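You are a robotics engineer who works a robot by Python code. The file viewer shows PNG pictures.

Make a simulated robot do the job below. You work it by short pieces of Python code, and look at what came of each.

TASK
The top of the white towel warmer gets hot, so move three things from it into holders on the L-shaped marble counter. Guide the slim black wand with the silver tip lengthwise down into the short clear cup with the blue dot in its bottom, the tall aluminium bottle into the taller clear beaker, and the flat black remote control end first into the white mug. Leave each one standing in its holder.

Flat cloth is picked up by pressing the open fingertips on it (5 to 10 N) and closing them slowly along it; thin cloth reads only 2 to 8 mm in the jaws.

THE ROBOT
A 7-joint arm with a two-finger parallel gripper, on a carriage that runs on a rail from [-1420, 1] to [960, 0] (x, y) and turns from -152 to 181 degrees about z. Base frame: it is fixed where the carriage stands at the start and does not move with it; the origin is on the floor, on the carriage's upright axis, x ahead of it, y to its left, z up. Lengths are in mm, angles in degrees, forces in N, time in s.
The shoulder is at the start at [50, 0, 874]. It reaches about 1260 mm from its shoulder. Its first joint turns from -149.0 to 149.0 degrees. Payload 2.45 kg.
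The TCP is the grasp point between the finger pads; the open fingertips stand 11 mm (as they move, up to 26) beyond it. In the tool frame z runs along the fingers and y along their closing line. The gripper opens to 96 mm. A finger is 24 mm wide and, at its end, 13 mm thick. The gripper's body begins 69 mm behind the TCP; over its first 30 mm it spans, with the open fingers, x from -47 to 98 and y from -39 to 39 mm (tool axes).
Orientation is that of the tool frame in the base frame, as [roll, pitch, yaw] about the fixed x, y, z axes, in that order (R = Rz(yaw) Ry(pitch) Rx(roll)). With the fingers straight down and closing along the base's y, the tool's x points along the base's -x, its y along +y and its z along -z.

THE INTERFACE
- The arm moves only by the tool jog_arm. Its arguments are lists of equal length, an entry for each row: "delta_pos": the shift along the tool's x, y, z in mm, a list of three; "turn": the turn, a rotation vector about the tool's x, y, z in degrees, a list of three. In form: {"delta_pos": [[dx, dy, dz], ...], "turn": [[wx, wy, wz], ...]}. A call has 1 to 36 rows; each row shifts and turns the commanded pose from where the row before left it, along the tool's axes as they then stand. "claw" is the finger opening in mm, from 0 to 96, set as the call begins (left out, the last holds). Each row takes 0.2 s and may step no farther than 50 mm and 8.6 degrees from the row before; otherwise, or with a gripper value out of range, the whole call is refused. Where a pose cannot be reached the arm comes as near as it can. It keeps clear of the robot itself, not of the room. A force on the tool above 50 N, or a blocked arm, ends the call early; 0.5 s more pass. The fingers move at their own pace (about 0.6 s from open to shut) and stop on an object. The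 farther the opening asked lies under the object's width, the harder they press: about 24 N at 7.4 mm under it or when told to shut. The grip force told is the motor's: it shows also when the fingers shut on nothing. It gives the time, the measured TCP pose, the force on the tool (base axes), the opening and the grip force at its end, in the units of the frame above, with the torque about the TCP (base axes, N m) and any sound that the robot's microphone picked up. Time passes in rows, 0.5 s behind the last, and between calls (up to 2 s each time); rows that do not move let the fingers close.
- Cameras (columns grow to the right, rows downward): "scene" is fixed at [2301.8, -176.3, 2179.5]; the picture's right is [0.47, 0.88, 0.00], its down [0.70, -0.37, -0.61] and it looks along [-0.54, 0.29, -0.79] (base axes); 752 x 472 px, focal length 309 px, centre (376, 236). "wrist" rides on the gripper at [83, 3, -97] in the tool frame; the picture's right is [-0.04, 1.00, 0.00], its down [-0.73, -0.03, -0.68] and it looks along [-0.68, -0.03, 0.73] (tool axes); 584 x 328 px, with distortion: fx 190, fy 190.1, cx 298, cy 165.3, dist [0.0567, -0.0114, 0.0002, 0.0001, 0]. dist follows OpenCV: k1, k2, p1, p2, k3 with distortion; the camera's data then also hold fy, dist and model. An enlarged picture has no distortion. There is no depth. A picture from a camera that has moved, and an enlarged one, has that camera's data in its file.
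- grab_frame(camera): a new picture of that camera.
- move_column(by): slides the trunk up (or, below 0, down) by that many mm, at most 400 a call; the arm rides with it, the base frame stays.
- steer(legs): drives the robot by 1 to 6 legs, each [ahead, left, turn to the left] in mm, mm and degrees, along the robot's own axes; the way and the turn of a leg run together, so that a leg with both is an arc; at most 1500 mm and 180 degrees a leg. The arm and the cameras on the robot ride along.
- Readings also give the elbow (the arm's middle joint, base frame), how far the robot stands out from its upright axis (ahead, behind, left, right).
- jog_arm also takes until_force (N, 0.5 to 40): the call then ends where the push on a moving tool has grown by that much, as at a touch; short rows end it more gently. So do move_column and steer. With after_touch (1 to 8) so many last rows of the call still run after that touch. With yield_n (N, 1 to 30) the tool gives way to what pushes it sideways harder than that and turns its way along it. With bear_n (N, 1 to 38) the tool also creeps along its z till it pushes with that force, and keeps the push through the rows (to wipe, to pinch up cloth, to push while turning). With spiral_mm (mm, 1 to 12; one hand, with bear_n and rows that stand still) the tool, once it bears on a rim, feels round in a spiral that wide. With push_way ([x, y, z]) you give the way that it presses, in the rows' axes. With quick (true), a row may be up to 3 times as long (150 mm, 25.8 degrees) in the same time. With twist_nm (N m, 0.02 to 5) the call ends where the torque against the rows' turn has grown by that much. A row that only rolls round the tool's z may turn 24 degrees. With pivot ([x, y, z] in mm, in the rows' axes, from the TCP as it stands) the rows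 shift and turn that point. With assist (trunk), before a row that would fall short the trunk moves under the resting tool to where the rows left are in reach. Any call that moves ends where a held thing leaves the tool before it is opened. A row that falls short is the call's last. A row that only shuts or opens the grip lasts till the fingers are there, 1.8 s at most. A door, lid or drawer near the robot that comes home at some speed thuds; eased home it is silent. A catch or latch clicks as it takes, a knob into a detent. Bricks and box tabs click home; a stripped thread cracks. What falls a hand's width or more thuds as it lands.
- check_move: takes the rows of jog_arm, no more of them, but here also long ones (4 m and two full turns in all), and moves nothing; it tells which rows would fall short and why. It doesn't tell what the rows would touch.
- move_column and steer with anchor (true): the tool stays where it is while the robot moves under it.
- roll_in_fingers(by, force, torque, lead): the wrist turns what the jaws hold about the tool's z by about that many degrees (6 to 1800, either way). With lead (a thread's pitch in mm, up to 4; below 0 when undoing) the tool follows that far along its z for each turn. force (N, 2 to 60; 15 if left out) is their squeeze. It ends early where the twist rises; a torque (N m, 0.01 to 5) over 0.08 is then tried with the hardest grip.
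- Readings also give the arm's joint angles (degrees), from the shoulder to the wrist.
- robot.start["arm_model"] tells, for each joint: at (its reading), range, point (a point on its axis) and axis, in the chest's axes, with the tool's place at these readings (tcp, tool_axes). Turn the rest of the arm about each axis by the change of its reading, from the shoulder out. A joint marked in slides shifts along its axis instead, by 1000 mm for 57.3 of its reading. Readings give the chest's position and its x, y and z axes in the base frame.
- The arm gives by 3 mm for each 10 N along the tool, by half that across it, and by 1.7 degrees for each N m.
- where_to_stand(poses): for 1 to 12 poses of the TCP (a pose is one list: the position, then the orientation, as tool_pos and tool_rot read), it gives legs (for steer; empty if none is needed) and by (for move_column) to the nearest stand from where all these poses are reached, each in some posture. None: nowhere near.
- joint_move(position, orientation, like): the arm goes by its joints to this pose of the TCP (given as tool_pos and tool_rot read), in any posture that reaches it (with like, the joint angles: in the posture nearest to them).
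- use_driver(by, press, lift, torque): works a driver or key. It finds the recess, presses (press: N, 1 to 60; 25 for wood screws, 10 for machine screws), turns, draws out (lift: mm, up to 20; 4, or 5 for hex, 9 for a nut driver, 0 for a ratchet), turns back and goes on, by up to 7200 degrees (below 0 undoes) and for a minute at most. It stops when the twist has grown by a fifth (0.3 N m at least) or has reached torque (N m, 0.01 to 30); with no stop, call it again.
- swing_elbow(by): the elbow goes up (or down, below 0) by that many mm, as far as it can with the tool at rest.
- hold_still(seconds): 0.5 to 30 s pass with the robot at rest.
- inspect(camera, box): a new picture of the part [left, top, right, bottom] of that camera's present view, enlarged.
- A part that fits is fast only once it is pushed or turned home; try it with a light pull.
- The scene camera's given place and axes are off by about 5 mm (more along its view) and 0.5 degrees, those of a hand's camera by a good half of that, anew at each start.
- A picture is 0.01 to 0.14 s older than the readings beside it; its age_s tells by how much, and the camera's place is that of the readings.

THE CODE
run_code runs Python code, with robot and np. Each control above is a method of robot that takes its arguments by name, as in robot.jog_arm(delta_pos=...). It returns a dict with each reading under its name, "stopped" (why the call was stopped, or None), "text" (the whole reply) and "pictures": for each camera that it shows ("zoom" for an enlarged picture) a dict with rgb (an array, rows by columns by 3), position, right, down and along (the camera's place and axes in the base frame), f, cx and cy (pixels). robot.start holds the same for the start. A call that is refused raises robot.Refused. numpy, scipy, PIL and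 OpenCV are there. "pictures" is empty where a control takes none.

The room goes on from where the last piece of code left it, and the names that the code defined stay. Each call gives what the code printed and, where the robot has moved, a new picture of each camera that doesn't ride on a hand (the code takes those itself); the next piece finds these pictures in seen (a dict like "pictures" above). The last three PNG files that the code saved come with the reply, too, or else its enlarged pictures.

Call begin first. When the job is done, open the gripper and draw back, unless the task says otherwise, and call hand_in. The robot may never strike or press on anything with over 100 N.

Request:
begin()

```text
The code runs in /workdir/runs/start0.
time: 0.0
tool_pos: [732.5, 208.8, 999.0]
tool_rot: [179.9, 0.5, 179.9]
ft_force: [0.2, 0.0, -0.5]
ft_torque: [0.01, -0.03, 0.02]
opening: 96.2
finger_force: 0.1
joint angles: [-17.1, 115.7, 9.4, 9.4, 0.0, -115.2, 17.1]
elbow: [644.1, 181.6, 1171.4]
trunk travel left (down, up): [-379.0, 331.0]
robot x, y, heading: [-3.0, -3.3, 0.2]
stands out: [1170.0, 1630.0, 313.0, 219.0]
chest position: [0.0, -1.1, 874.0]
chest axes: [[1.0, 0.0, 0.0], [0.0, 1.0, 0.0], [0.0, 0.0, 1.0]]
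at 0 s; pictures: scene
```

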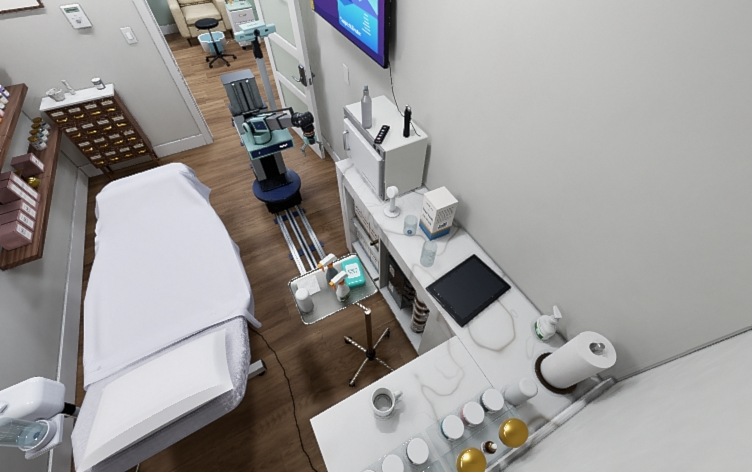

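```python
import json
print({k:v for k,v in robot.start.items() if k not in ('pictures',)})
from PIL import Image
def save(p,name,scale=1):
    im=Image.fromarray(p['rgb'])
    if scale!=1: im=im.resize((int(im.width*scale),int(im.height*scale)),Image.LANCZOS)
    im.save(name)
r=robot.inspect(camera='scene',box=[325,70,455,190]); z1=r['pictures']['zoom']; save(z1,'a.png')
print({k:v for k,v in z1.items() if k!='rgb'}, z1['rgb'].shape)
r=robot.inspect(camera='scene',box=[360,170,500,290]); z2=r['pictures']['zoom']; save(z2,'b.png')
r=robot.grab_frame(camera='wrist'); w=r['pictures']['wrist']; save(w,'c.png',2)
print({k:v for k,v in w.items() if k!='rgb'})
```

```text
{'stopped': None, 'text': 'time: 0.0\ntool_pos: [732.5, 208.8, 999.0]\ntool_rot: [179.9, 0.5, 179.9]\nft_force: [0.2, 0.0, -0.5]\nft_torque: [0.01, -0.03, 0.02]\nopening: 96.2\nfinger_force: 0.1\njoint angles: [-17.1, 115.7, 9.4, 9.4, 0.0, -115.2, 17.1]\nelbow: [644.1, 181.6, 1171.4]\ntrunk travel left (down, up): [-379.0, 331.0]\nrobot x, y, heading: [-3.0, -3.3, 0.2]\nstands out: [1170.0, 1630.0, 313.0, 219.0]\nchest position: [0.0, -1.1, 874.0]\nchest axes: [[1.0, 0.0, 0.0], [0.0, 1.0, 0.0], [0.0, 0.0, 1.0]]', 'time': 0.0, 'tool_pos': [732.5, 208.8, 999.0], 'tool_rot': [179.9, 0.5, 179.9], 'ft_force': [0.2, 0.0, -0.5], 'ft_torque': [0.01, -0.03, 0.02], 'opening': 96.2, 'finger_force': 0.1, 'joint angles': [-17.1, 115.7, 9.4, 9.4, 0.0, -115.2, 17.1], 'elbow': [644.1, 181.6, 1171.4], 'trunk travel left (down, up)': [-379.0, 331.0], 'robot x, y, heading': [-3.0, -3.3, 0.2], 'stands out': [1170.0, 1630.0, 313.0, 219.0], 'chest position': [0.0, -1.1, 874.0], 'chest axes': [[1.0, 0.0, 0.0], [0.0, 1.0, 0.0], [0.0, 0.0, 1.0]], 'arm_model': {'at': [-17.06, 115.65, 9.44, 9.44, 0.0, -115.16, 17.06], 'range': [[-147.0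, 147.0], [38.0, 138.0], [0.0, 17.0], [0.0, 17.0], [-164.0, 164.0], [-115.0, 115.0], [-172.0, 172.0]], 'point': [[50.0, 0.0, -130.0], [50.0, 0.0, 0.0], [485.0, 133.5, 218.5], [644.2, 182.3, 298.5], [644.2, 182.3, 298.5], [730.4, 208.8, 341.8], [730.9, 208.9, 276.8]], 'axis': [[0.0, 0.0, -1.0], [0.2934, -0.956, 0.0], [0.8618, 0.2645, 0.4329], [0.8618, 0.2645, 0.4329], [0.8618, 0.2645, 0.4329], [0.2934, -0.956, 0.0], [0.0082, 0.0025, -1.0]], 'slides': [False, False, True, True, False, False, False], 'tcp': [732.1, 209.3, 125.2], 'tool_axes': [[-1.0, 0.0, -0.0082], [0.0, 1.0, 0.0025], [0.0082, 0.0025, -1.0]]}}
{'position': array([2301.8, -176.3, 2179.5]), 'right': array([0.4697, 0.8828, 0.    ]), 'down': array([ 0.6982, -0.3715, -0.612 ]), 'along': array([-0.5403,  0.2875, -0.7909]), 'f': 1216.7, 'cx': 320.9, 'cy': 652.9, 'age_s': 0.042} (472, 752, 3)
{'position': array([ 648.5,  213.1, 1096. ]), 'right': array([0.0401, 0.9992, 0.0035]), 'down': array([ 0.7286, -0.0316,  0.6842]), 'along': array([ 0.6838, -0.0249, -0.7293]), 'f': 190.0, 'cx': 298.0, 'cy': 165.3, 'fy': 190.1, 'dist': array([ 0.0567, -0.0114,  0.0002,  0.0001,  0.    ]), 'model': 'radial', 'age_s': 0.022}
at 0 s; pictures: a.png, b.png, c.png
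```

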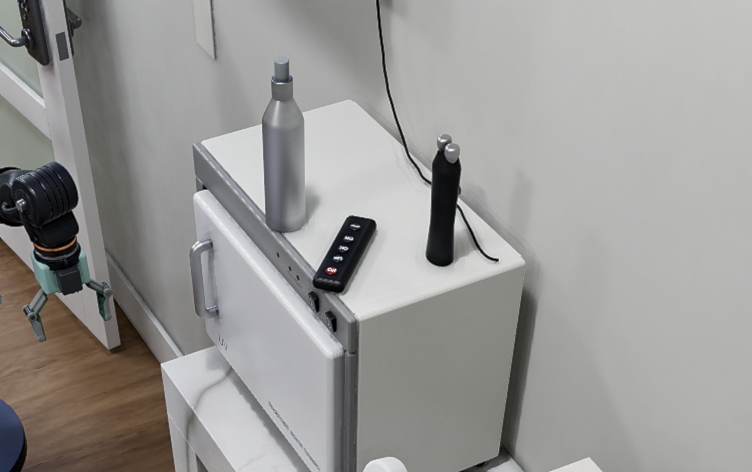

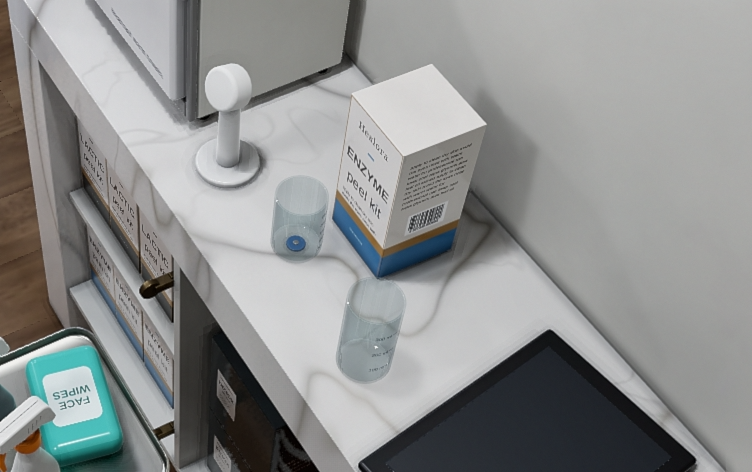

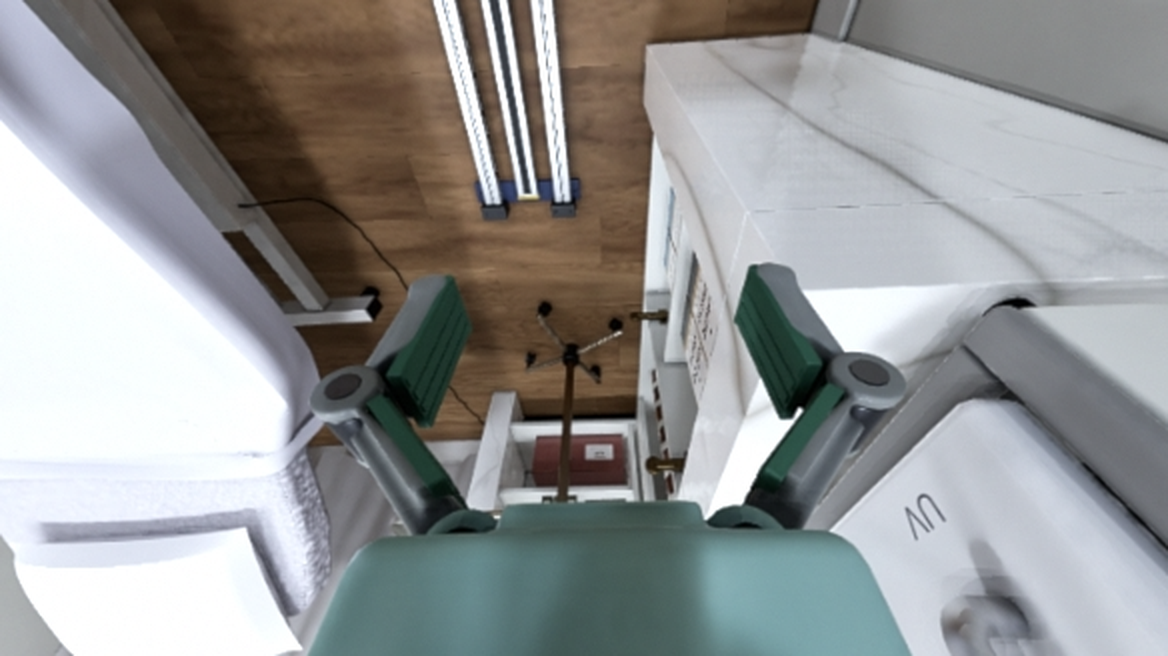

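```python
r=robot.inspect(camera='scene',box=[310,340,470,460]); z3=r['pictures']['zoom']; save(z3,'a.png')
r=robot.inspect(camera='scene',box=[190,10,390,230]); z4=r['pictures']['zoom']; save(z4,'b.png')
r=robot.inspect(camera='scene',box=[260,220,440,400]); z5=r['pictures']['zoom']; save(z5,'c.png')
for z in (z1,z2,z3,z4,z5): print(z['f'],z['cx'],z['cy'],z['rgb'].shape)
```

```text
1216.7 320.9 652.9 (472, 752, 3)
1216.7 163.6 259.6 (472, 752, 3)
1216.7 320.9 -409.1 (472, 752, 3)
663.7 560.5 484.9 (472, 752, 3)
811.2 444.2 42.0 (472, 752, 3)
at 0 s; pictures: a.png, b.png, c.png
```

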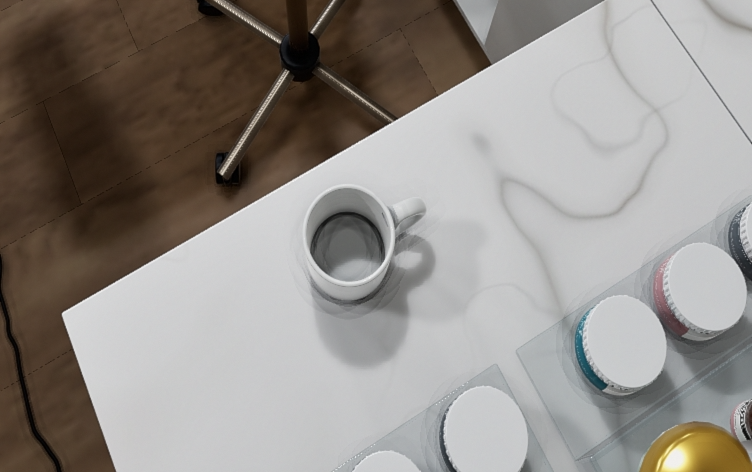

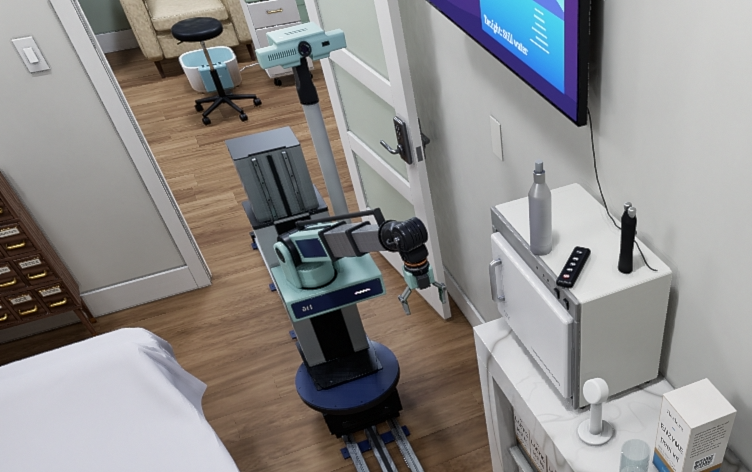

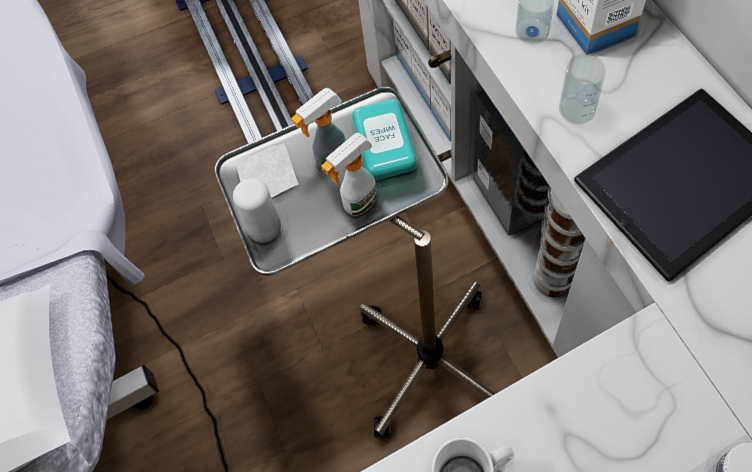

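```python
import cv2
from scipy.spatial.transform import Rotation as Rot
np.set_printoptions(precision=1,suppress=True,linewidth=150)
def ray(p,u,v):
    if 'dist' in p and p.get('dist') is not None:
        K=np.array([[p['f'],0,p['cx']],[0,p.get('fy',p['f']),p['cy']],[0,0,1.]])
        x,y=cv2.undistortPoints(np.array([[[u,v]]],float),K,np.array(p['dist'],float))[0,0]
    else:
        x=(u-p['cx'])/p['f']; y=(v-p['cy'])/p['f']
    d=x*np.array(p['right'])+y*np.array(p['down'])+np.array(p['along'])
    return np.array(p['position'],float),d/np.linalg.norm(d)
def onz(p,u,v,z):
    o,d=ray(p,u,v); return o+d*(z-o[2])/d[2]
def onax(p,u,v,ax,val):
    o,d=ray(p,u,v); return o+d*(val-o[ax])/d[ax]
def tri(*obs):
    A=np.zeros((3,3));b=np.zeros(3);R=[]
    for p,u,v in obs:
        o,d=ray(p,u,v);M=np.eye(3)-np.outer(d,d);A+=M;b+=M@o;R.append((o,M))
    X=np.linalg.solve(A,b)
    return X,np.array([np.linalg.norm(M@(X-o)) for o,M in R])
def proj(p,X):
    X=np.atleast_2d(np.array(X,float))-np.array(p['position'])
    c=np.stack([X@np.array(p['right']),X@np.array(p['down']),X@np.array(p['along'])],1)
    x=c[:,0]/c[:,2];y=c[:,1]/c[:,2]
    if p.get('dist') is not None:
        k1,k2,p1,p2,k3=p['dist'];r2=x*x+y*y;s=1+k1*r2+k2*r2**2+k3*r2**3
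        x,y=x*s+2*p1*x*y+p2*(r2+2*x*x),y*s+p1*(r2+2*y*y)+2*p2*x*y
    return np.stack([p['f']*x+p['cx'],p.get('fy',p['f'])*y+p['cy']],1)
def height(p,base,u,v):
    o,d=ray(p,u,v); t=np.dot(base[:2]-o[:2],d[:2])/np.dot(d[:2],d[:2]); return o+t*d
print('wrist floor corner',onz(w,648/2,45/2,0))
print('rail end',onz(w,528/2,195/2,0),onz(z5,268,80,0))
print('stand hub',tri((w,571/2,353/2),(z5,430,350)))
print('brass',tri((w,633/2,316/2),(z2,145,291)))
for h in (800,850,900,950):
    print(h,'corner',onz(z1,161,365,h),'cup',onz(z2,296,243,h),'beaker',onz(z2,365,360,h),'mug',onz(z3,349,268,h),'Lcorner',onz(z3,62,314,h))
print(onz(z4,490,470,0))
```

```text
wrist floor corner [788.  330.1   0. ]
rail end [1121.    -2.3    0. ] [680.6  32.    0. ]
stand hub (array([1718.7,   84.6,   79.4]), array([8.1, 8.1]))
brass (array([1194. ,  323.1,  491.7]), array([51.9, 51.9]))
800 corner [663.6 377.5 800. ] cup [1422.7  508.8  800. ] beaker [1637.9  484.4  800. ] mug [2130.  -53.  800.] Lcorner [2032.6 -321.   800. ]
850 corner [723.  357.5 850. ] cup [1454.5  484.   850. ] beaker [1662.   460.4  850. ] mug [2136.2  -57.5  850. ] Lcorner [2042.4 -315.8  850. ]
900 corner [782.4 337.4 900. ] cup [1486.4  459.1  900. ] beaker [1686.   436.5  900. ] mug [2142.5  -61.9  900. ] Lcorner [2052.1 -310.5  900. ]
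950 corner [841.7 317.3 950. ] cup [1518.2  434.3  950. ] beaker [1710.1  412.5  950. ] mug [2148.7  -66.4  950. ] Lcorner [2061.9 -305.3  950. ]
[602.7 390.4   0. ]
at 0 s; pictures: none, as the robot has not moved
```

```python
H=905
b=onz(z2,192,122,H+12);print(b, height(z1,b,357,320))
b2=onz(z2,346,60,H+12);print(b2, height(z1,b2,524,261))
for hw in (1220,1250,1280):
    print(hw,[onz(z1,*q,hw) for q in [(194,143),(350,100),(524,261),(357,320)]])
    bb=onz(z1,286,220,hw); wb=onz(z1,439,258,hw)
    print(' bottle',bb,height(z1,bb,282,61),'wand',wb,height(z1,wb,448,143),'remote',onz(z1,328,285,hw+12),onz(z1,362,219,hw+12))
cb=onz(z2,296,243,H+4);print(cb,height(z2,cb,301,193))
bb=onz(z2,365,360,H);print(bb,height(z2,bb,376,301))
mb=onz(z3,349,268,H);print(mb,height(z3,mb,349,235))
print('box',onz(z2,380,278,H),height(z2,onz(z2,380,278,H),403,155),onz(z2,333,220,H),onz(z2,452,252,H))
print('brush',onz(z2,228,163,H),height(z2,onz(z2,228,163,H),228,70))
```

```text
[1237.7  436.2  917. ] [1239.2  438.9 1256.1]
[1233.2  702.8  917. ] [1225.3  692.9 1248.8]
1220 [array([ 718.4,  454.1, 1220. ]), array([ 718.2,  717. , 1220. ]), array([1192. ,  719.8, 1220. ]), array([1197.7,  462.9, 1220. ])]
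 bottle [ 958.9  483.9 1220. ] [ 958.9  483.9 1439.5] wand [1133.2  623.6 1220. ] [1132.4  622.5 1382.2] remote [1130.9  457.1 1232. ] [1022.1  567.9 1232. ]
1250 [array([ 768. ,  434.4, 1250. ]), array([ 767.7,  689.1, 1250. ]), array([1226.7,  691.8, 1250. ]), array([1232.2,  442.9, 1250. ])]
 bottle [1000.9  463.2 1250. ] [1000.9  463.3 1462.6] wand [1169.8  598.6 1250. ] [1169.   597.5 1407.1] remote [1168.  437. 1262.] [1062.6  544.4 1262. ]
1280 [array([ 817.5,  414.7, 1280. ]), array([ 817.2,  661.2, 1280. ]), array([1261.4,  663.7, 1280. ]), array([1266.8,  422.9, 1280. ])]
 bottle [1042.8  442.6 1280. ] [1042.9  442.6 1485.8] wand [1206.3  573.6 1280. ] [1205.5  572.5 1432.1] remote [1205.1  417.  1292. ] [1103.1  520.8 1292. ]
[1492.1  454.7  909. ] [1490.7  452.8 1010.3]
[1688.4  434.1  905. ] [1686.   431.6 1029.2]
[2143.1  -62.4  905. ] [2141.5  -64.7 1061.1]
box [1591.1  522.8  905. ] [1586.6  518.1 1139.9] [1479.2  522.1  905. ] [1600.1  631.8  905. ]
brush [1321.6  448.2  905. ] [1317.7  441.9 1083. ]
at 0 s; pictures: none, as the robot has not moved
```

```python
S={'r':robot.start}
def upd(r):
    S['r']=r; return r
def RM(rpy): return Rot.from_euler('xyz',rpy,degrees=True).as_matrix()
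def RPY(R): return Rot.from_matrix(R).as_euler('xyz',degrees=True)
def pose():
    r=S['r']; return np.array(r['tool_pos'],float),RM(r['tool_rot'])
def rv(ax,deg): 
    ax=np.array(ax,float); return Rot.from_rotvec(ax/np.linalg.norm(ax)*np.radians(deg)).as_matrix()
def ori(yaw,pitch,roll=0):
    # fingers point along yaw, pitched down by pitch; roll 0: camera underneath, 180: on top
    y,p=np.radians([yaw,pitch])
    z=np.array([np.cos(y)*np.cos(p),np.sin(y)*np.cos(p),-np.sin(p)])
    yy=np.array([-np.sin(y),np.cos(y),0]); x=np.cross(yy,z)
    return np.stack([x,yy,z],1)@rv([0,0,1],roll)
def chest():
    r=S['r']; return np.array(r['chest position'],float), r['robot x, y, heading'][2]
def ik(P,R,cx=None,cz=None,hd=None):
    c,h=chest()
    if cx is not None: c[0]=cx
    if cz is not None: c[2]=cz
    if hd is not None: h=hd
    sh=c+50*np.array([np.cos(np.radians(h)),np.sin(np.radians(h)),0])
    W=np.array(P)-216.7*R[:,2]; d=W-sh; L=np.linalg.norm(d); a=d/L
    yaw=np.degrees(np.arctan2(a[1],a[0])); el=np.degrees(np.arcsin(a[2]))
    l=np.array([np.sin(np.radians(yaw)),-np.cos(np.radians(yaw)),0]); u=np.cross(l,a)
    z=R[:,2]; ang=np.degrees(np.arccos(np.clip(z@a,-1,1))); out=[]
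    for s in (-1,1):
        t=(z-a*(z@a))*s
        j5=np.degrees(np.arctan2(t@np.cross(a,u),t@u))
        y0=-(rv(a,j5)@l); j7=np.degrees(np.arctan2(np.cross(y0,R[:,1])@z,y0@R[:,1]))
        out.append(np.array([j5,s*ang,j7]))
    return dict(W=W,j1=round(-(yaw-h),1),el=round(el,1),L=round(L),w1=out[0],w2=out[1])
def rows(P0,R0,P1,R1,step=30,astep=6,pivot=None):
    dR=Rot.from_matrix(R0.T@R1).as_rotvec(); ang=np.degrees(np.linalg.norm(dR))
    n=int(max(1,np.ceil(np.linalg.norm(P1-P0)/step),np.ceil(ang/astep)))
    dp=[];tn=[];R=R0.copy();dr=Rot.from_rotvec(dR/n).as_matrix()
    for i in range(n):
        dp.append((R.T@((P1-P0)/n)).tolist()); tn.append(np.degrees(dR/n).tolist()); R=R@dr
    return dp,tn
def brief(r):
    print('t',r['time'],'pos',r['tool_pos'],'rot',r['tool_rot'],'F',r['ft_force'],'T',r['ft_torque'],'open',r['opening'],'ff',r['finger_force'],'j',r['joint angles'],'chest',r['chest position'],'stop',r['stopped'])
    ex=[l for l in r['text'].split('\n') if not l.startswith(('time','tool_pos','tool_rot','ft_','opening','finger_force','joint angles','elbow','trunk travel','robot x','stands out','chest'))]
    if ex: print('   ',ex)
def go(P=None,R=None,step=30,astep=6,check=True,quiet=False,**kw):
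    P0,R0=pose(); P=P0 if P is None else np.array(P,float); R=R0 if R is None else R
    dp,tn=rows(P0,R0,P,R,step,astep)
    for i in range(0,len(dp),36):
        r=upd(robot.jog_arm(delta_pos=dp[i:i+36],turn=tn[i:i+36],**kw))
        if r['stopped']: break
    if not quiet or r['stopped']: brief(r)
    return r
def chk(P,R):
    P0,R0=pose(); dp,tn=rows(P0,R0,np.array(P,float),R,45,8)
    r=robot.check_move(delta_pos=dp,turn=tn); print(r['text']); return r
def grip(w,n=4):
    r=upd(robot.jog_arm(delta_pos=[[0,0,0]]*n,turn=[[0,0,0]]*n,claw=w)); brief(r); return r
def wrist(name=None,scale=2,flip=False):
    p=robot.grab_frame(camera='wrist')['pictures']['wrist']
    if name: save(p,name,scale)
    return p
def zoom(cam,box,name=None):
    p=robot.inspect(camera=cam,box=[int(b) for b in box])['pictures']['zoom']
    if name: save(p,name)
    return p
print(ik(*pose()))
sc=robot.start['pictures']['scene']
for y in (640,680,715): print('TV corner',onax(sc,386,68,1,y),onax(sc,313,9,1,y))
r=upd(robot.move_column(by=325)); brief(r)
print(ik([1000,250,1450],ori(90,45),cx=200))
```

```text
{'W': array([ 730.6,  208.4, 1215.7]), 'j1': np.float64(-16.9), 'el': np.float64(25.6), 'L': 790, 'w1': array([  -0.1, -115.1,   17.2]), 'w2': array([ 179.9,  115.1, -162.8])}
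TV corner [ 876.2  640.  1456.7] [-162.9  640.  1446. ]
TV corner [ 806.3  680.  1421.3] [-283.7  680.  1410.1]
TV corner [ 745.2  715.  1390.3] [-389.4  715.  1378.6]
t 4.5 pos [732.4, 209.4, 1322.9] rot [179.9, 0.5, 179.9] F [0.0, 0.3, 0.4] T [-0.02, 0.03, 0.01] open 96.2 ff 0.1 j [-17.1, 115.8, 9.5, 9.5, 0.0, -115.3, 17.1] chest [1.1, -0.1, 1195.5] stop None
{'W': array([1000. ,   96.8, 1603.2]), 'j1': np.float64(-7.1), 'el': np.float64(28.3), 'L': 859, 'w1': array([  46.5, -104.8,  -64.6]), 'w2': array([-133.5,  104.8,  115.4])}
at 5 s; pictures: scene
```

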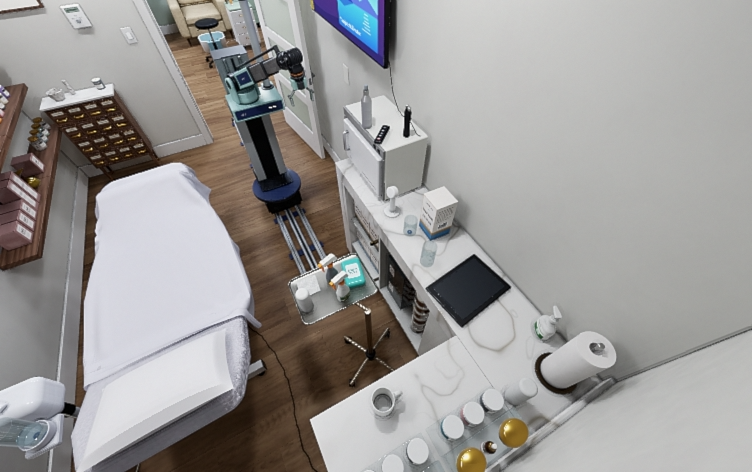

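```python
r=upd(robot.steer(legs=[[250,0,0]])); brief(r); print(r['robot x, y, heading'])
chk([1050,230,1420],ori(90,45))
```

```text
t 6.6 pos [987.4, 213.0, 1323.3] rot [179.9, 0.5, -179.8] F [-0.4, 0.0, -0.7] T [-0.03, 0.03, 0.04] open 96.2 ff 0.1 j [-17.1, 115.8, 9.5, 9.5, 0.0, -115.3, 17.1] chest [255.2, -0.7, 1195.7] stop None
[253.5, 2.3, 0.5]
every row is in reach
at 7 s; pictures: scene
```

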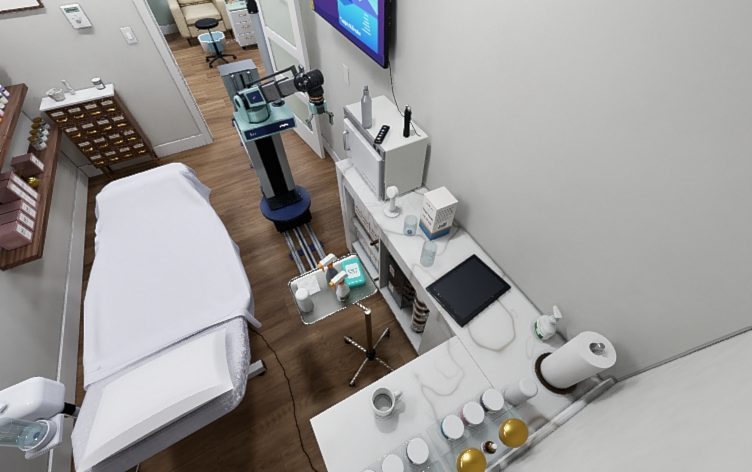

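```python
go([1050,230,1420],ori(90,45))
def savef(p,name,scale=2):
    im=Image.fromarray(p['rgb'][::-1,::-1]).resize((p['rgb'].shape[1]*scale,p['rgb'].shape[0]*scale),Image.LANCZOS); im.save(name)
w1=wrist('a.png')
```

```text
t 10.6 pos [1049.0, 229.7, 1420.3] rot [180.0, 45.2, -90.2] F [-0.1, 0.5, -0.3] T [-0.02, -0.02, 0.02] open 96.2 ff 0.1 j [-5.6, 116.8, 10.8, 10.8, 46.7, -104.7, -66.5] chest [255.6, -0.9, 1195.7] stop None
    ["joints allow a turn about the tool's z of: [230.0, -100.0]"]
at 11 s; pictures: scene, a.png
```

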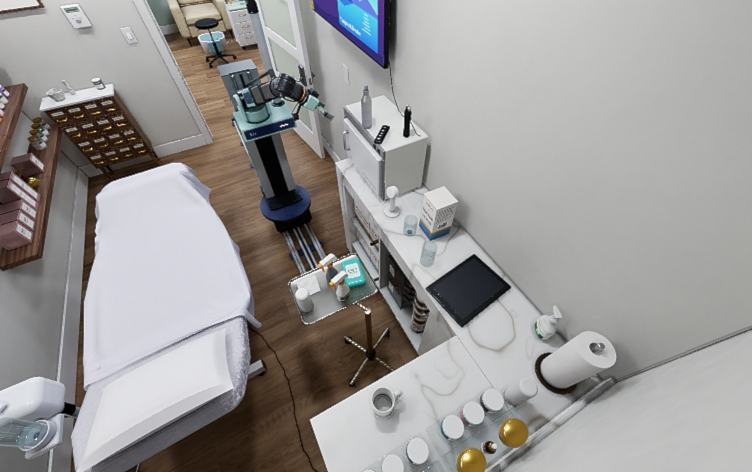

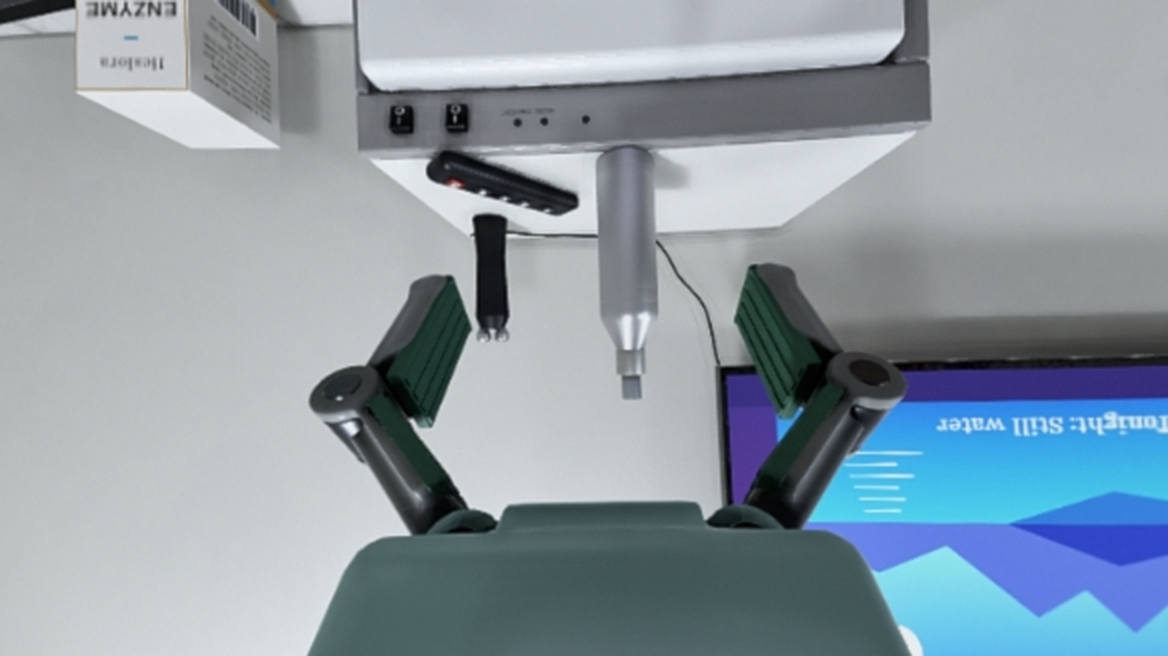

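```python
wz1=zoom('wrist',[170,50,360,210],'a.png')
print({k:v for k,v in wz1.items() if k!='rgb'},wz1['rgb'].shape)
s1=zoom('scene',[345,78,425,150],'b.png')
print({k:v for k,v in s1.items() if k!='rgb'},s1['rgb'].shape)
s2=zoom('scene',[385,205,465,275],'c.png')
print({k:v for k,v in s2.items() if k!='rgb'},s2['rgb'].shape)
```

```text
{'position': array([1045.3,  102.9, 1430.7]), 'right': array([-1.,  0.,  0.]), 'down': array([0., 0., 1.]), 'along': array([ 0.,  1., -0.]), 'f': 394.9, 'cx': 357.9, 'cy': 234.7, 'age_s': 0.036} (327, 584, 3)
{'position': array([2301.8, -176.3, 2179.5]), 'right': array([0.5, 0.9, 0. ]), 'down': array([ 0.7, -0.4, -0.6]), 'along': array([-0.5,  0.3, -0.8]), 'f': 2027.9, 'cx': 317.0, 'cy': 1035.8, 'age_s': 0.023} (472, 752, 3)
{'position': array([2301.8, -176.3, 2179.5]), 'right': array([0.5, 0.9, 0. ]), 'down': array([ 0.7, -0.4, -0.6]), 'along': array([-0.5,  0.3, -0.8]), 'f': 2085.8, 'cx': 45.6, 'cy': 209.0, 'age_s': 0.023} (472, 752, 3)
at 11 s; pictures: a.png, b.png, c.png
```

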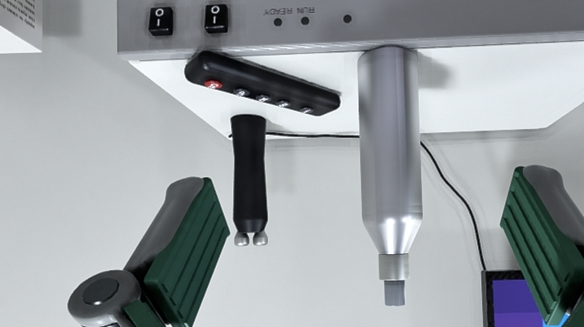

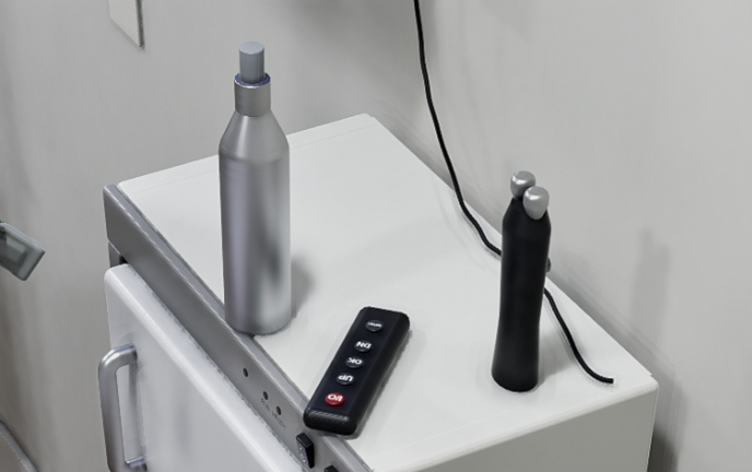

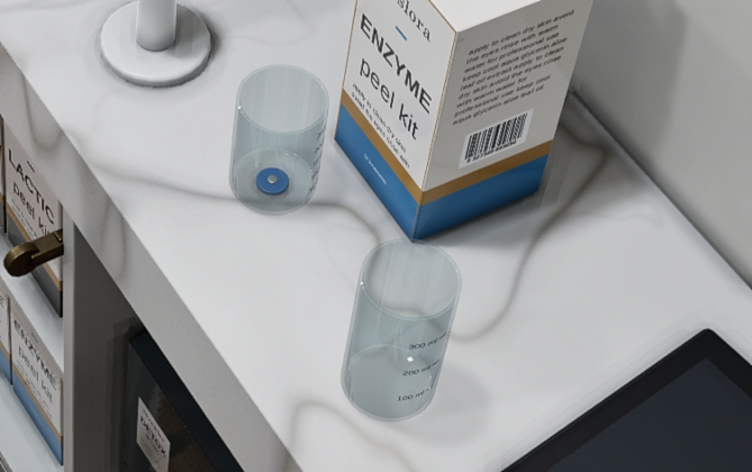

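```python
print('bottle top',tri((wz1,395,304),(s1,251,47)))
print('ball near',tri((wz1,241,239),(s1,536,201)))
print('ball far',tri((wz1,260,239),(s1,522,184)))
print('red',tri((wz1,213,85),(s1,334,399)))
print('btn5',tri((wz1,307,109),(s1,374,326)))
print('led',tri((wz1,347,19),(s1,246,373)))
print('box corner',tri((w1,189/2,90/2),(z2,352,95)),tri((w1,77/2,90/2),(z2,403,155)))
go([1250,260,1420],ori(90,50))
w2=wrist('a.png')
wz2=zoom('wrist',[290,50,480,210],'b.png')
```

```text
bottle top (array([1025.6,  450. , 1478.7]), array([0.5, 0.5]))
ball near (array([1202.5,  581.9, 1415. ]), array([1.6, 1.6]))
ball far (array([1179.8,  584.4, 1415.6]), array([1.6, 1.6]))
red (array([1176.4,  436.2, 1286.1]), array([1.6, 1.6]))
btn5 (array([1106.3,  509. , 1283.9]), array([1.7, 1.7]))
led (array([1058.2,  422.1, 1241.8]), array([1.5, 1.5]))
box corner (array([1485. ,  511.4, 1146.9]), array([3.6, 3.6])) (array([1595.7,  506.6, 1148.6]), array([4.9, 4.9]))
t 12.6 pos [1254.5, 260.6, 1422.9] rot [179.8, 39.9, -89.9] F [-0.3, -0.7, -0.2] T [0.0, -0.01, -0.01] open 96.2 ff 0.0 j [-7.0, 112.3, 16.4, 16.4, 40.8, -102.8, -70.1] chest [255.6, -0.8, 1195.7] stop None
    ["joints allow a turn about the tool's z of: [240.0, -100.0]"]
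at 13 s; pictures: scene, a.png, b.png
```

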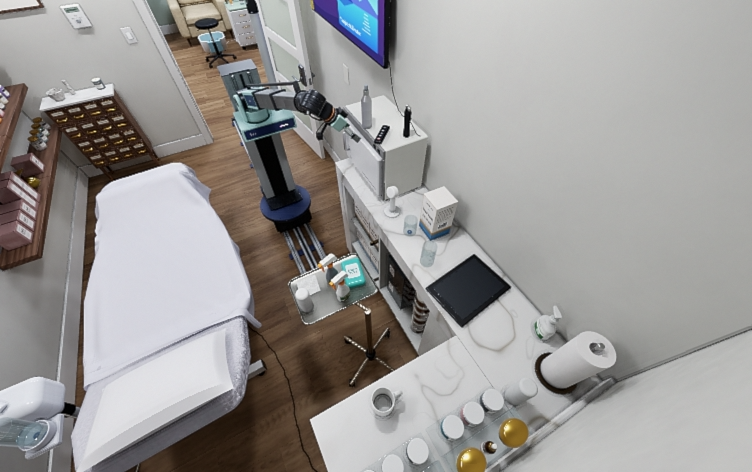

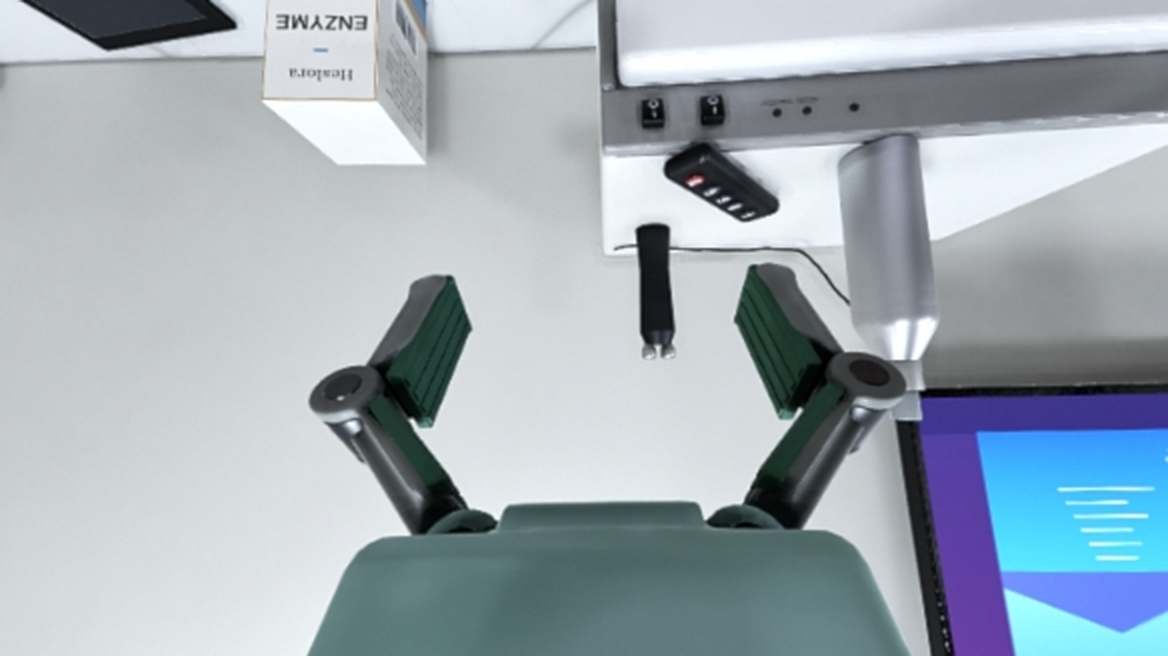

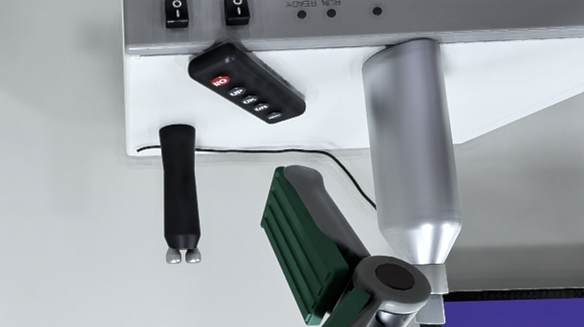

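```python
r=upd(robot.hold_still(seconds=0.5)); brief(r)
print(wz2['position'])
pts={'ballnear':((241,239),(173,256),(536,201)),'ballfar':((260,239),(193,256),(522,184)),'red':((213,85),(220,81),(334,399)),'btn5':((307,109),(274,115),(374,326)),'led':((347,19),(377,11),(246,373)),'led2':((277,22),(302,15),(279,411))}
for k,(a,b,c) in pts.items():
    X,e=tri((wz1,*a),(wz2,*b)); o,d=ray(s1,*c); v=X-o
    print(k,X,e,'scene off',v-d*(v@d), tri((wz1,*a),(wz2,*b),(s1,*c)))
print(tri((w1,189/2,90/2),(w2,377/2,99/2)),tri((w1,77/2,90/2),(w2,263/2,99/2)))
print(tri((w1,280/2,148/2),(w2,426/2,164/2)),tri((w1,191/2,148/2),(w2,336/2,164/2)))
```

```text
t 13.1 pos [1254.6, 260.4, 1422.8] rot [179.9, 39.9, -89.9] F [0.7, -0.5, -1.1] T [0.0, -0.01, 0.01] open 96.2 ff 0.1 j [-7.0, 112.3, 16.4, 16.4, 40.8, -102.7, -70.1] chest [255.7, -0.9, 1195.7] stop None
    ['mean force: [-0.13, -0.09, -0.01]']
[1250.3  135.7 1444.1]
ballnear [1200.6  573.6 1413.8] [0.1 0.1] scene off [-2.7 -7.6 -3.7] (array([1201.2,  582. , 1414.2]), array([2.2, 1.8, 1.9]))
ballfar [1178.2  575.8 1414.4] [0.1 0.1] scene off [-2.6 -7.7 -3.8] (array([1178.4,  584.5, 1414.7]), array([2.2, 1.9, 1.9]))
red [1174.1  428.3 1288. ] [0.1 0.1] scene off [-3.6 -7.7 -0.8] (array([1174.7,  435.6, 1285.5]), array([2.2, 2.5, 2.2]))
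btn5 [1105.8  501.  1285.7] [0.4 0.4] scene off [-2.7 -6.9 -1.8] (array([1105. ,  508.5, 1283.6]), array([2.2, 2. , 1.9]))
led [1058.4  412.1 1246.2] [0.1 0.1] scene off [-3.9 -8.6 -0.2] (array([1056.6,  420.6, 1241.8]), array([2.2, 3.4, 2.7]))
led2 [1114.5  411.  1247. ] [0.5 0.5] scene off [-4.5 -9.2 -0.2] (array([1113.9,  419.9, 1242.6]), array([2.8, 3.4, 2.9]))
(array([1476.6,  500.1, 1150.3]), array([0.3, 0.3])) (array([1590.8,  498.8, 1148.6]), array([0.2, 0.2]))
(array([1481.2,  614.3, 1151.4]), array([0.1, 0.1])) (array([1600.3,  615.5, 1148.2]), array([0.1, 0.1]))
at 13 s; pictures: scene
```

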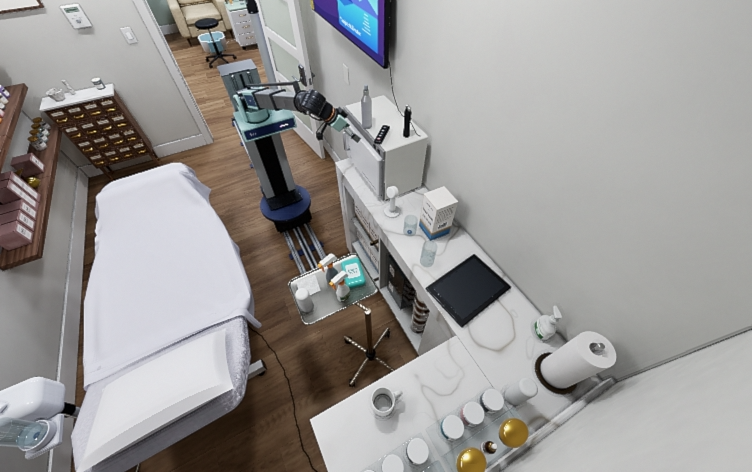

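```python
pt=height(z5,np.array([1718.,84,0]),423,239);print('post top',pt)
th=pt[2]
print([onz(z5,*q,th) for q in [(215,160),(392,87),(449,185),(262,275)]])
for b_,t_ in [((358,203),(352,148)),((330,160),(320,103)),((263,228),(251,190))]:
    B=onz(z5,*b_,th-10);print(B,height(z5,B,*t_))
go([1250,200,1400],ori(90,50))
r=upd(robot.steer(legs=[[250,0,0]])); brief(r)
```

```text
post top [1720.    88.3  752.3]
[array([1374.9, -202.2,  752.3]), array([1381.7,  187.2,  752.3]), array([1643.7,  184.5,  752.3]), array([1644.4, -202.1,  752.3])]
[1590.4   12.7  742.3] [1592.2   19.5  949.6]
[1477.2    2.   742.3] [1478.2    6.7  948.1]
[1553.1 -168.4  742.3] [1553.2 -162.8  892. ]
t 14.1 pos [1247.3, 199.5, 1397.2] rot [179.9, 40.2, -89.9] F [-0.3, 0.8, -0.3] T [-0.01, -0.05, 0.03] open 96.2 ff 0.1 j [-3.4, 111.3, 15.8, 15.8, 41.5, -104.1, -73.4] chest [255.7, -0.8, 1195.7] stop None
    ["joints allow a turn about the tool's z of: [240.0, -90.0]"]
t 16.2 pos [1495.4, 193.5, 1397.2] rot [179.7, 40.1, -90.1] F [1.1, -0.2, -0.2] T [0.02, 0.04, 0.03] open 96.2 ff 0.1 j [-3.3, 111.3, 15.8, 15.8, 41.4, -104.2, -73.4] chest [503.4, 0.2, 1195.9] stop None
at 16 s; pictures: scene
```

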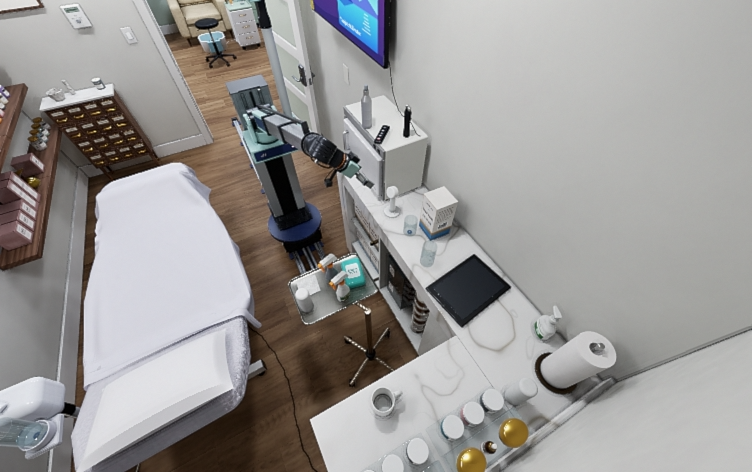

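```python
go([1450,300,1130],ori(90,65))
w3=wrist('a.png')
print(proj(w3,[[1490,447,910],[1490,447,1005],[1688,428,910],[1688,428,1030]]))
```

```text
t 18.8 pos [1449.5, 297.9, 1131.3] rot [-179.7, 25.0, -89.8] F [0.1, 0.0, 0.9] T [0.01, 0.02, 0.03] open 96.2 ff 0.0 j [-13.0, 98.1, 13.4, 13.4, 24.2, -91.8, -75.0] chest [503.7, 0.3, 1195.9] stop None
    ["joints allow a turn about the tool's z of: [240.0, -90.0]"]
[[277.8  80.4]
 [276.3 124.9]
 [161.   73.9]
 [140.9 134.5]]
at 19 s; pictures: scene, a.png
```

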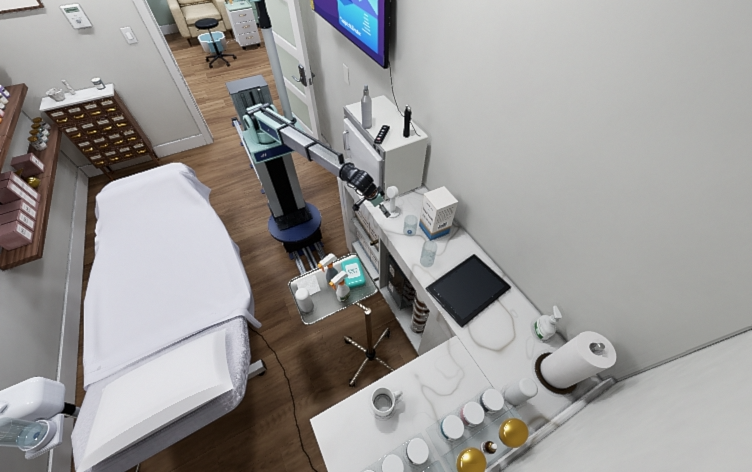

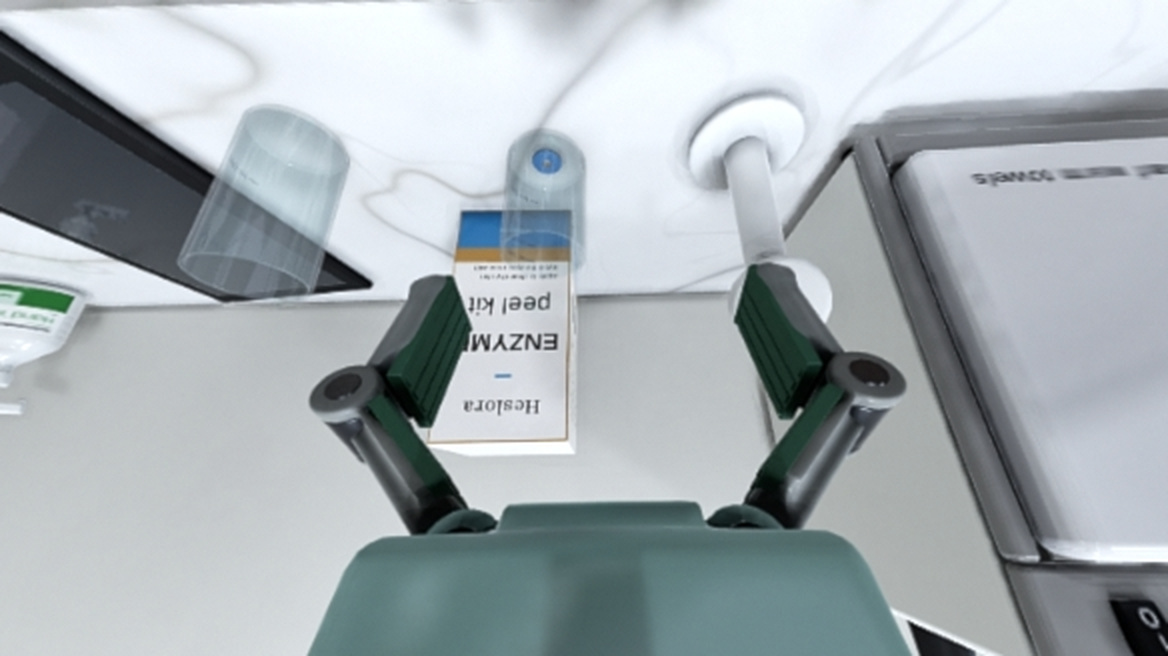

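```python
c3=zoom('wrist',[215,55,335,145],'a.png')
b3=zoom('wrist',[70,45,200,155],'b.png')
r=upd(robot.steer(legs=[[200,0,0]])); brief(r)
go([1660,330,1130],ori(90,70))
w4=wrist('c.png')
```

```text
t 20.6 pos [1647.3, 302.7, 1129.2] rot [-179.6, 24.9, -89.4] F [0.6, -0.3, 0.3] T [-0.01, 0.01, 0.0] open 96.2 ff 0.1 j [-13.0, 98.1, 13.4, 13.4, 24.2, -91.8, -75.0] chest [704.1, 0.0, 1197.9] stop None
t 21.7 pos [1658.7, 329.7, 1131.9] rot [179.9, 20.0, -90.0] F [1.5, 0.1, 0.2] T [0.03, -0.02, 0.01] open 96.2 ff 0.1 j [-15.4, 98.4, 14.1, 14.1, 19.4, -92.7, -72.3] chest [704.5, 0.1, 1197.9] stop None
    ["joints allow a turn about the tool's z of: [240.0, -100.0]"]
at 22 s; pictures: scene, a.png, b.png, c.png
```

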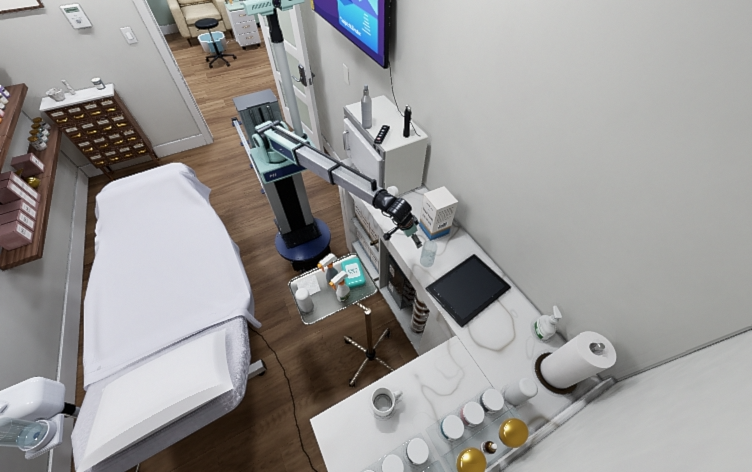

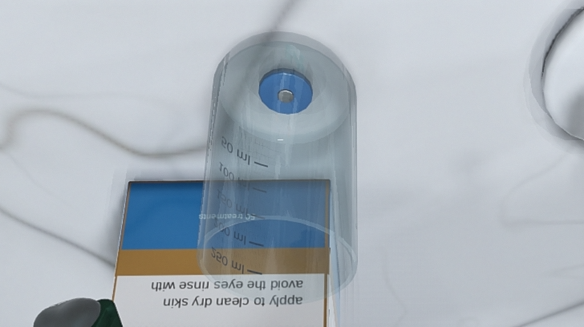

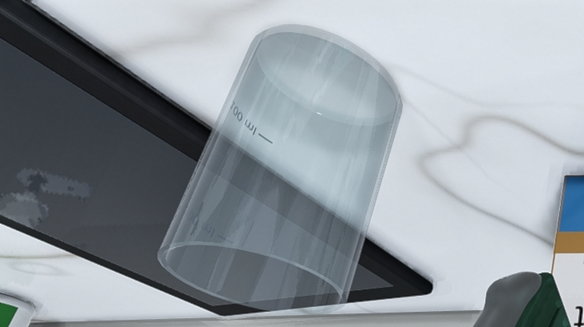

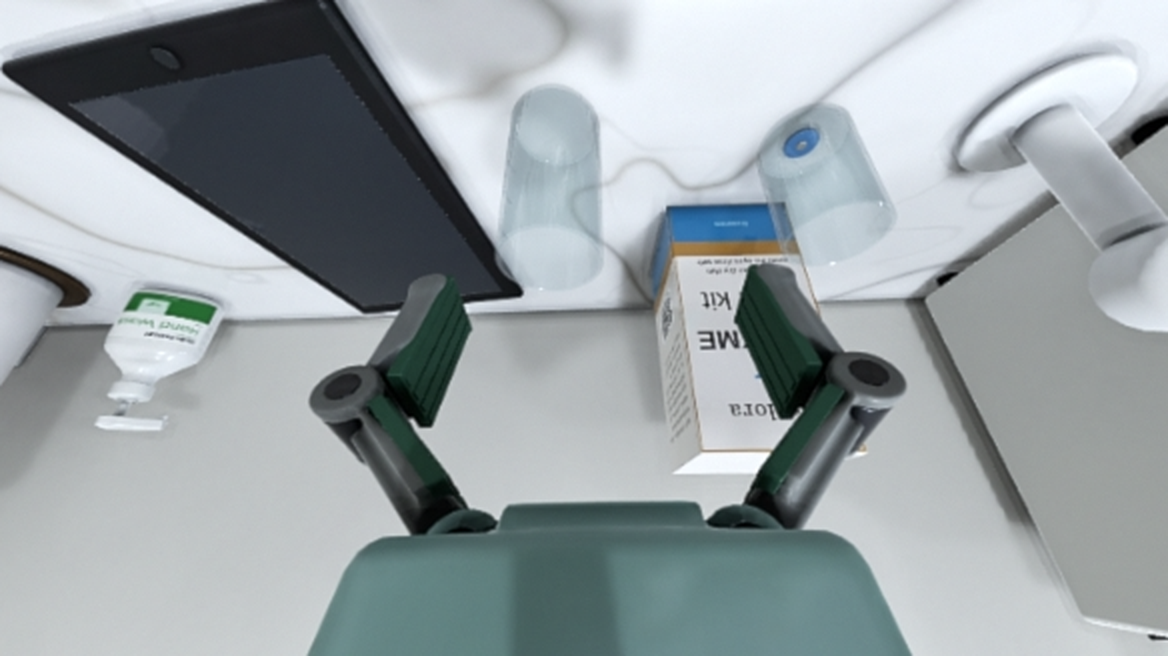

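```python
b4=zoom('wrist',[215,35,335,155],'a.png')
c4=zoom('wrist',[355,40,475,145],'b.png')
```

```text
at 22 s; pictures: a.png, b.png
```

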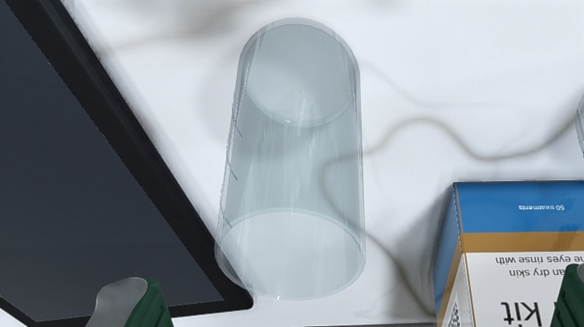

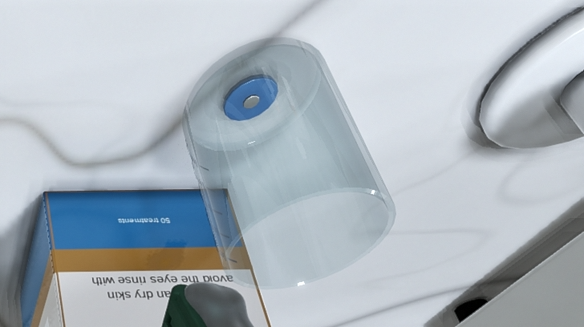

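```python
from scipy.optimize import least_squares
from PIL import ImageDraw
def circ(c,z,r,n=360):
    t=np.linspace(0,2*np.pi,n,endpoint=False); return np.stack([c[0]+r*np.cos(t),c[1]+r*np.sin(t),np.full(n,z)],1)
def fitcirc(obs,x0):
    def res(x):
        o=[]
        for p,pts in obs:
            for u,v in pts:
                X=onz(p,u,v,x[2]); o.append(np.hypot(*(X[:2]-x[:2]))-x[3])
        return o
    s=least_squares(res,x0); return s.x,np.sqrt(np.mean(s.fun**2))
def draw(p,curves,name=None,scale=2,col=(255,0,0)):
    im=Image.fromarray(p['rgb']); im=im.resize((im.width*scale,im.height*scale),Image.LANCZOS); d=ImageDraw.Draw(im)
    for C in curves:
        for u,v in proj(p,C)*scale+(scale-1)/2: d.ellipse([u-1,v-1,u+1,v+1],fill=col)
    if name: im.save(name)
    return im
print('dot',tri((c3,286,95),(c4,252,102)),tri((c3,286,95),(c4,252,102),(s2,271,180)))
print('box',tri((c3,128,181),(b4,454,182)),tri((c3,330,179),(c4,228,189)))
cr=fitcirc([(c3,[(198,252),(280,215),(357,262),(230,225),(325,225)]),(c4,[(395,215),(372,190),(301,286),(350,263),(330,189),(270,215),(226,265)])],[1495,440,1005,35]);print('cup rim',cr)
cb=fitcirc([(c3,[(285,32),(240,43),(330,47),(217,70),(352,78)]),(c4,[(280,38),(240,48),(200,80),(186,110),(315,48)])],[1495,440,905,35]);print('cup base',cb)
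br=fitcirc([(b3,[(158,255),(190,241),(250,249),(310,273),(343,298),(180,280)]),(b4,[(215,250),(290,208),(366,258),(290,300),(245,218),(340,222),(340,290)])],[1690,425,1030,35]);print('beaker rim',br)
bb=fitcirc([(b3,[(290,25),(258,34),(340,37),(385,68),(402,98)]),(b4,[(298,17),(260,29),(338,32),(240,60),(358,65)])],[1690,425,905,35]);print('beaker base',bb)
def cyl(c,z0,z1,r): return [circ(c,z0,r,60),circ(c,z1,r,60)]
def stack(ims,name,cols=2):
    w=max(i.width for i in ims);h=max(i.height for i in ims);n=len(ims)
    o=Image.new('RGB',(w*cols,h*((n+cols-1)//cols)))
    for k,i in enumerate(ims): o.paste(i,((k%cols)*w,(k//cols)*h))
    o.save(name)
C=[circ(x[0][:2],x[0][2],x[0][3],50) for x in (cr,cb,br,bb)]
stack([draw(p,C,scale=1) for p in (c3,c4,b3,b4)],'a.png')
draw(s2,C,'b.png',1)
```

```text
dot (array([1495.7,  436.5,  923.1]), array([0.3, 0.3])) (array([1495. ,  445.3,  916.3]), array([2.4, 4.8, 4.8]))
box (array([1594.2,  497.1,  919.4]), array([0.5, 0.5])) (array([1481. ,  502.2,  918.4]), array([0.5, 0.5]))
cup rim (array([1495.1,  437.2, 1016.3,   32.8]), np.float64(1.1353341820299445))
cup base (array([1495.6,  436.2,  920.3,   32.3]), np.float64(0.4337655527789336))
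beaker rim (array([1689.6,  408.5, 1049.5,   32.4]), np.float64(0.7933653305380538))
beaker base (array([1690.5,  411.4,  921.8,   33.1]), np.float64(0.34618563579509626))
at 22 s; pictures: a.png, b.png
```

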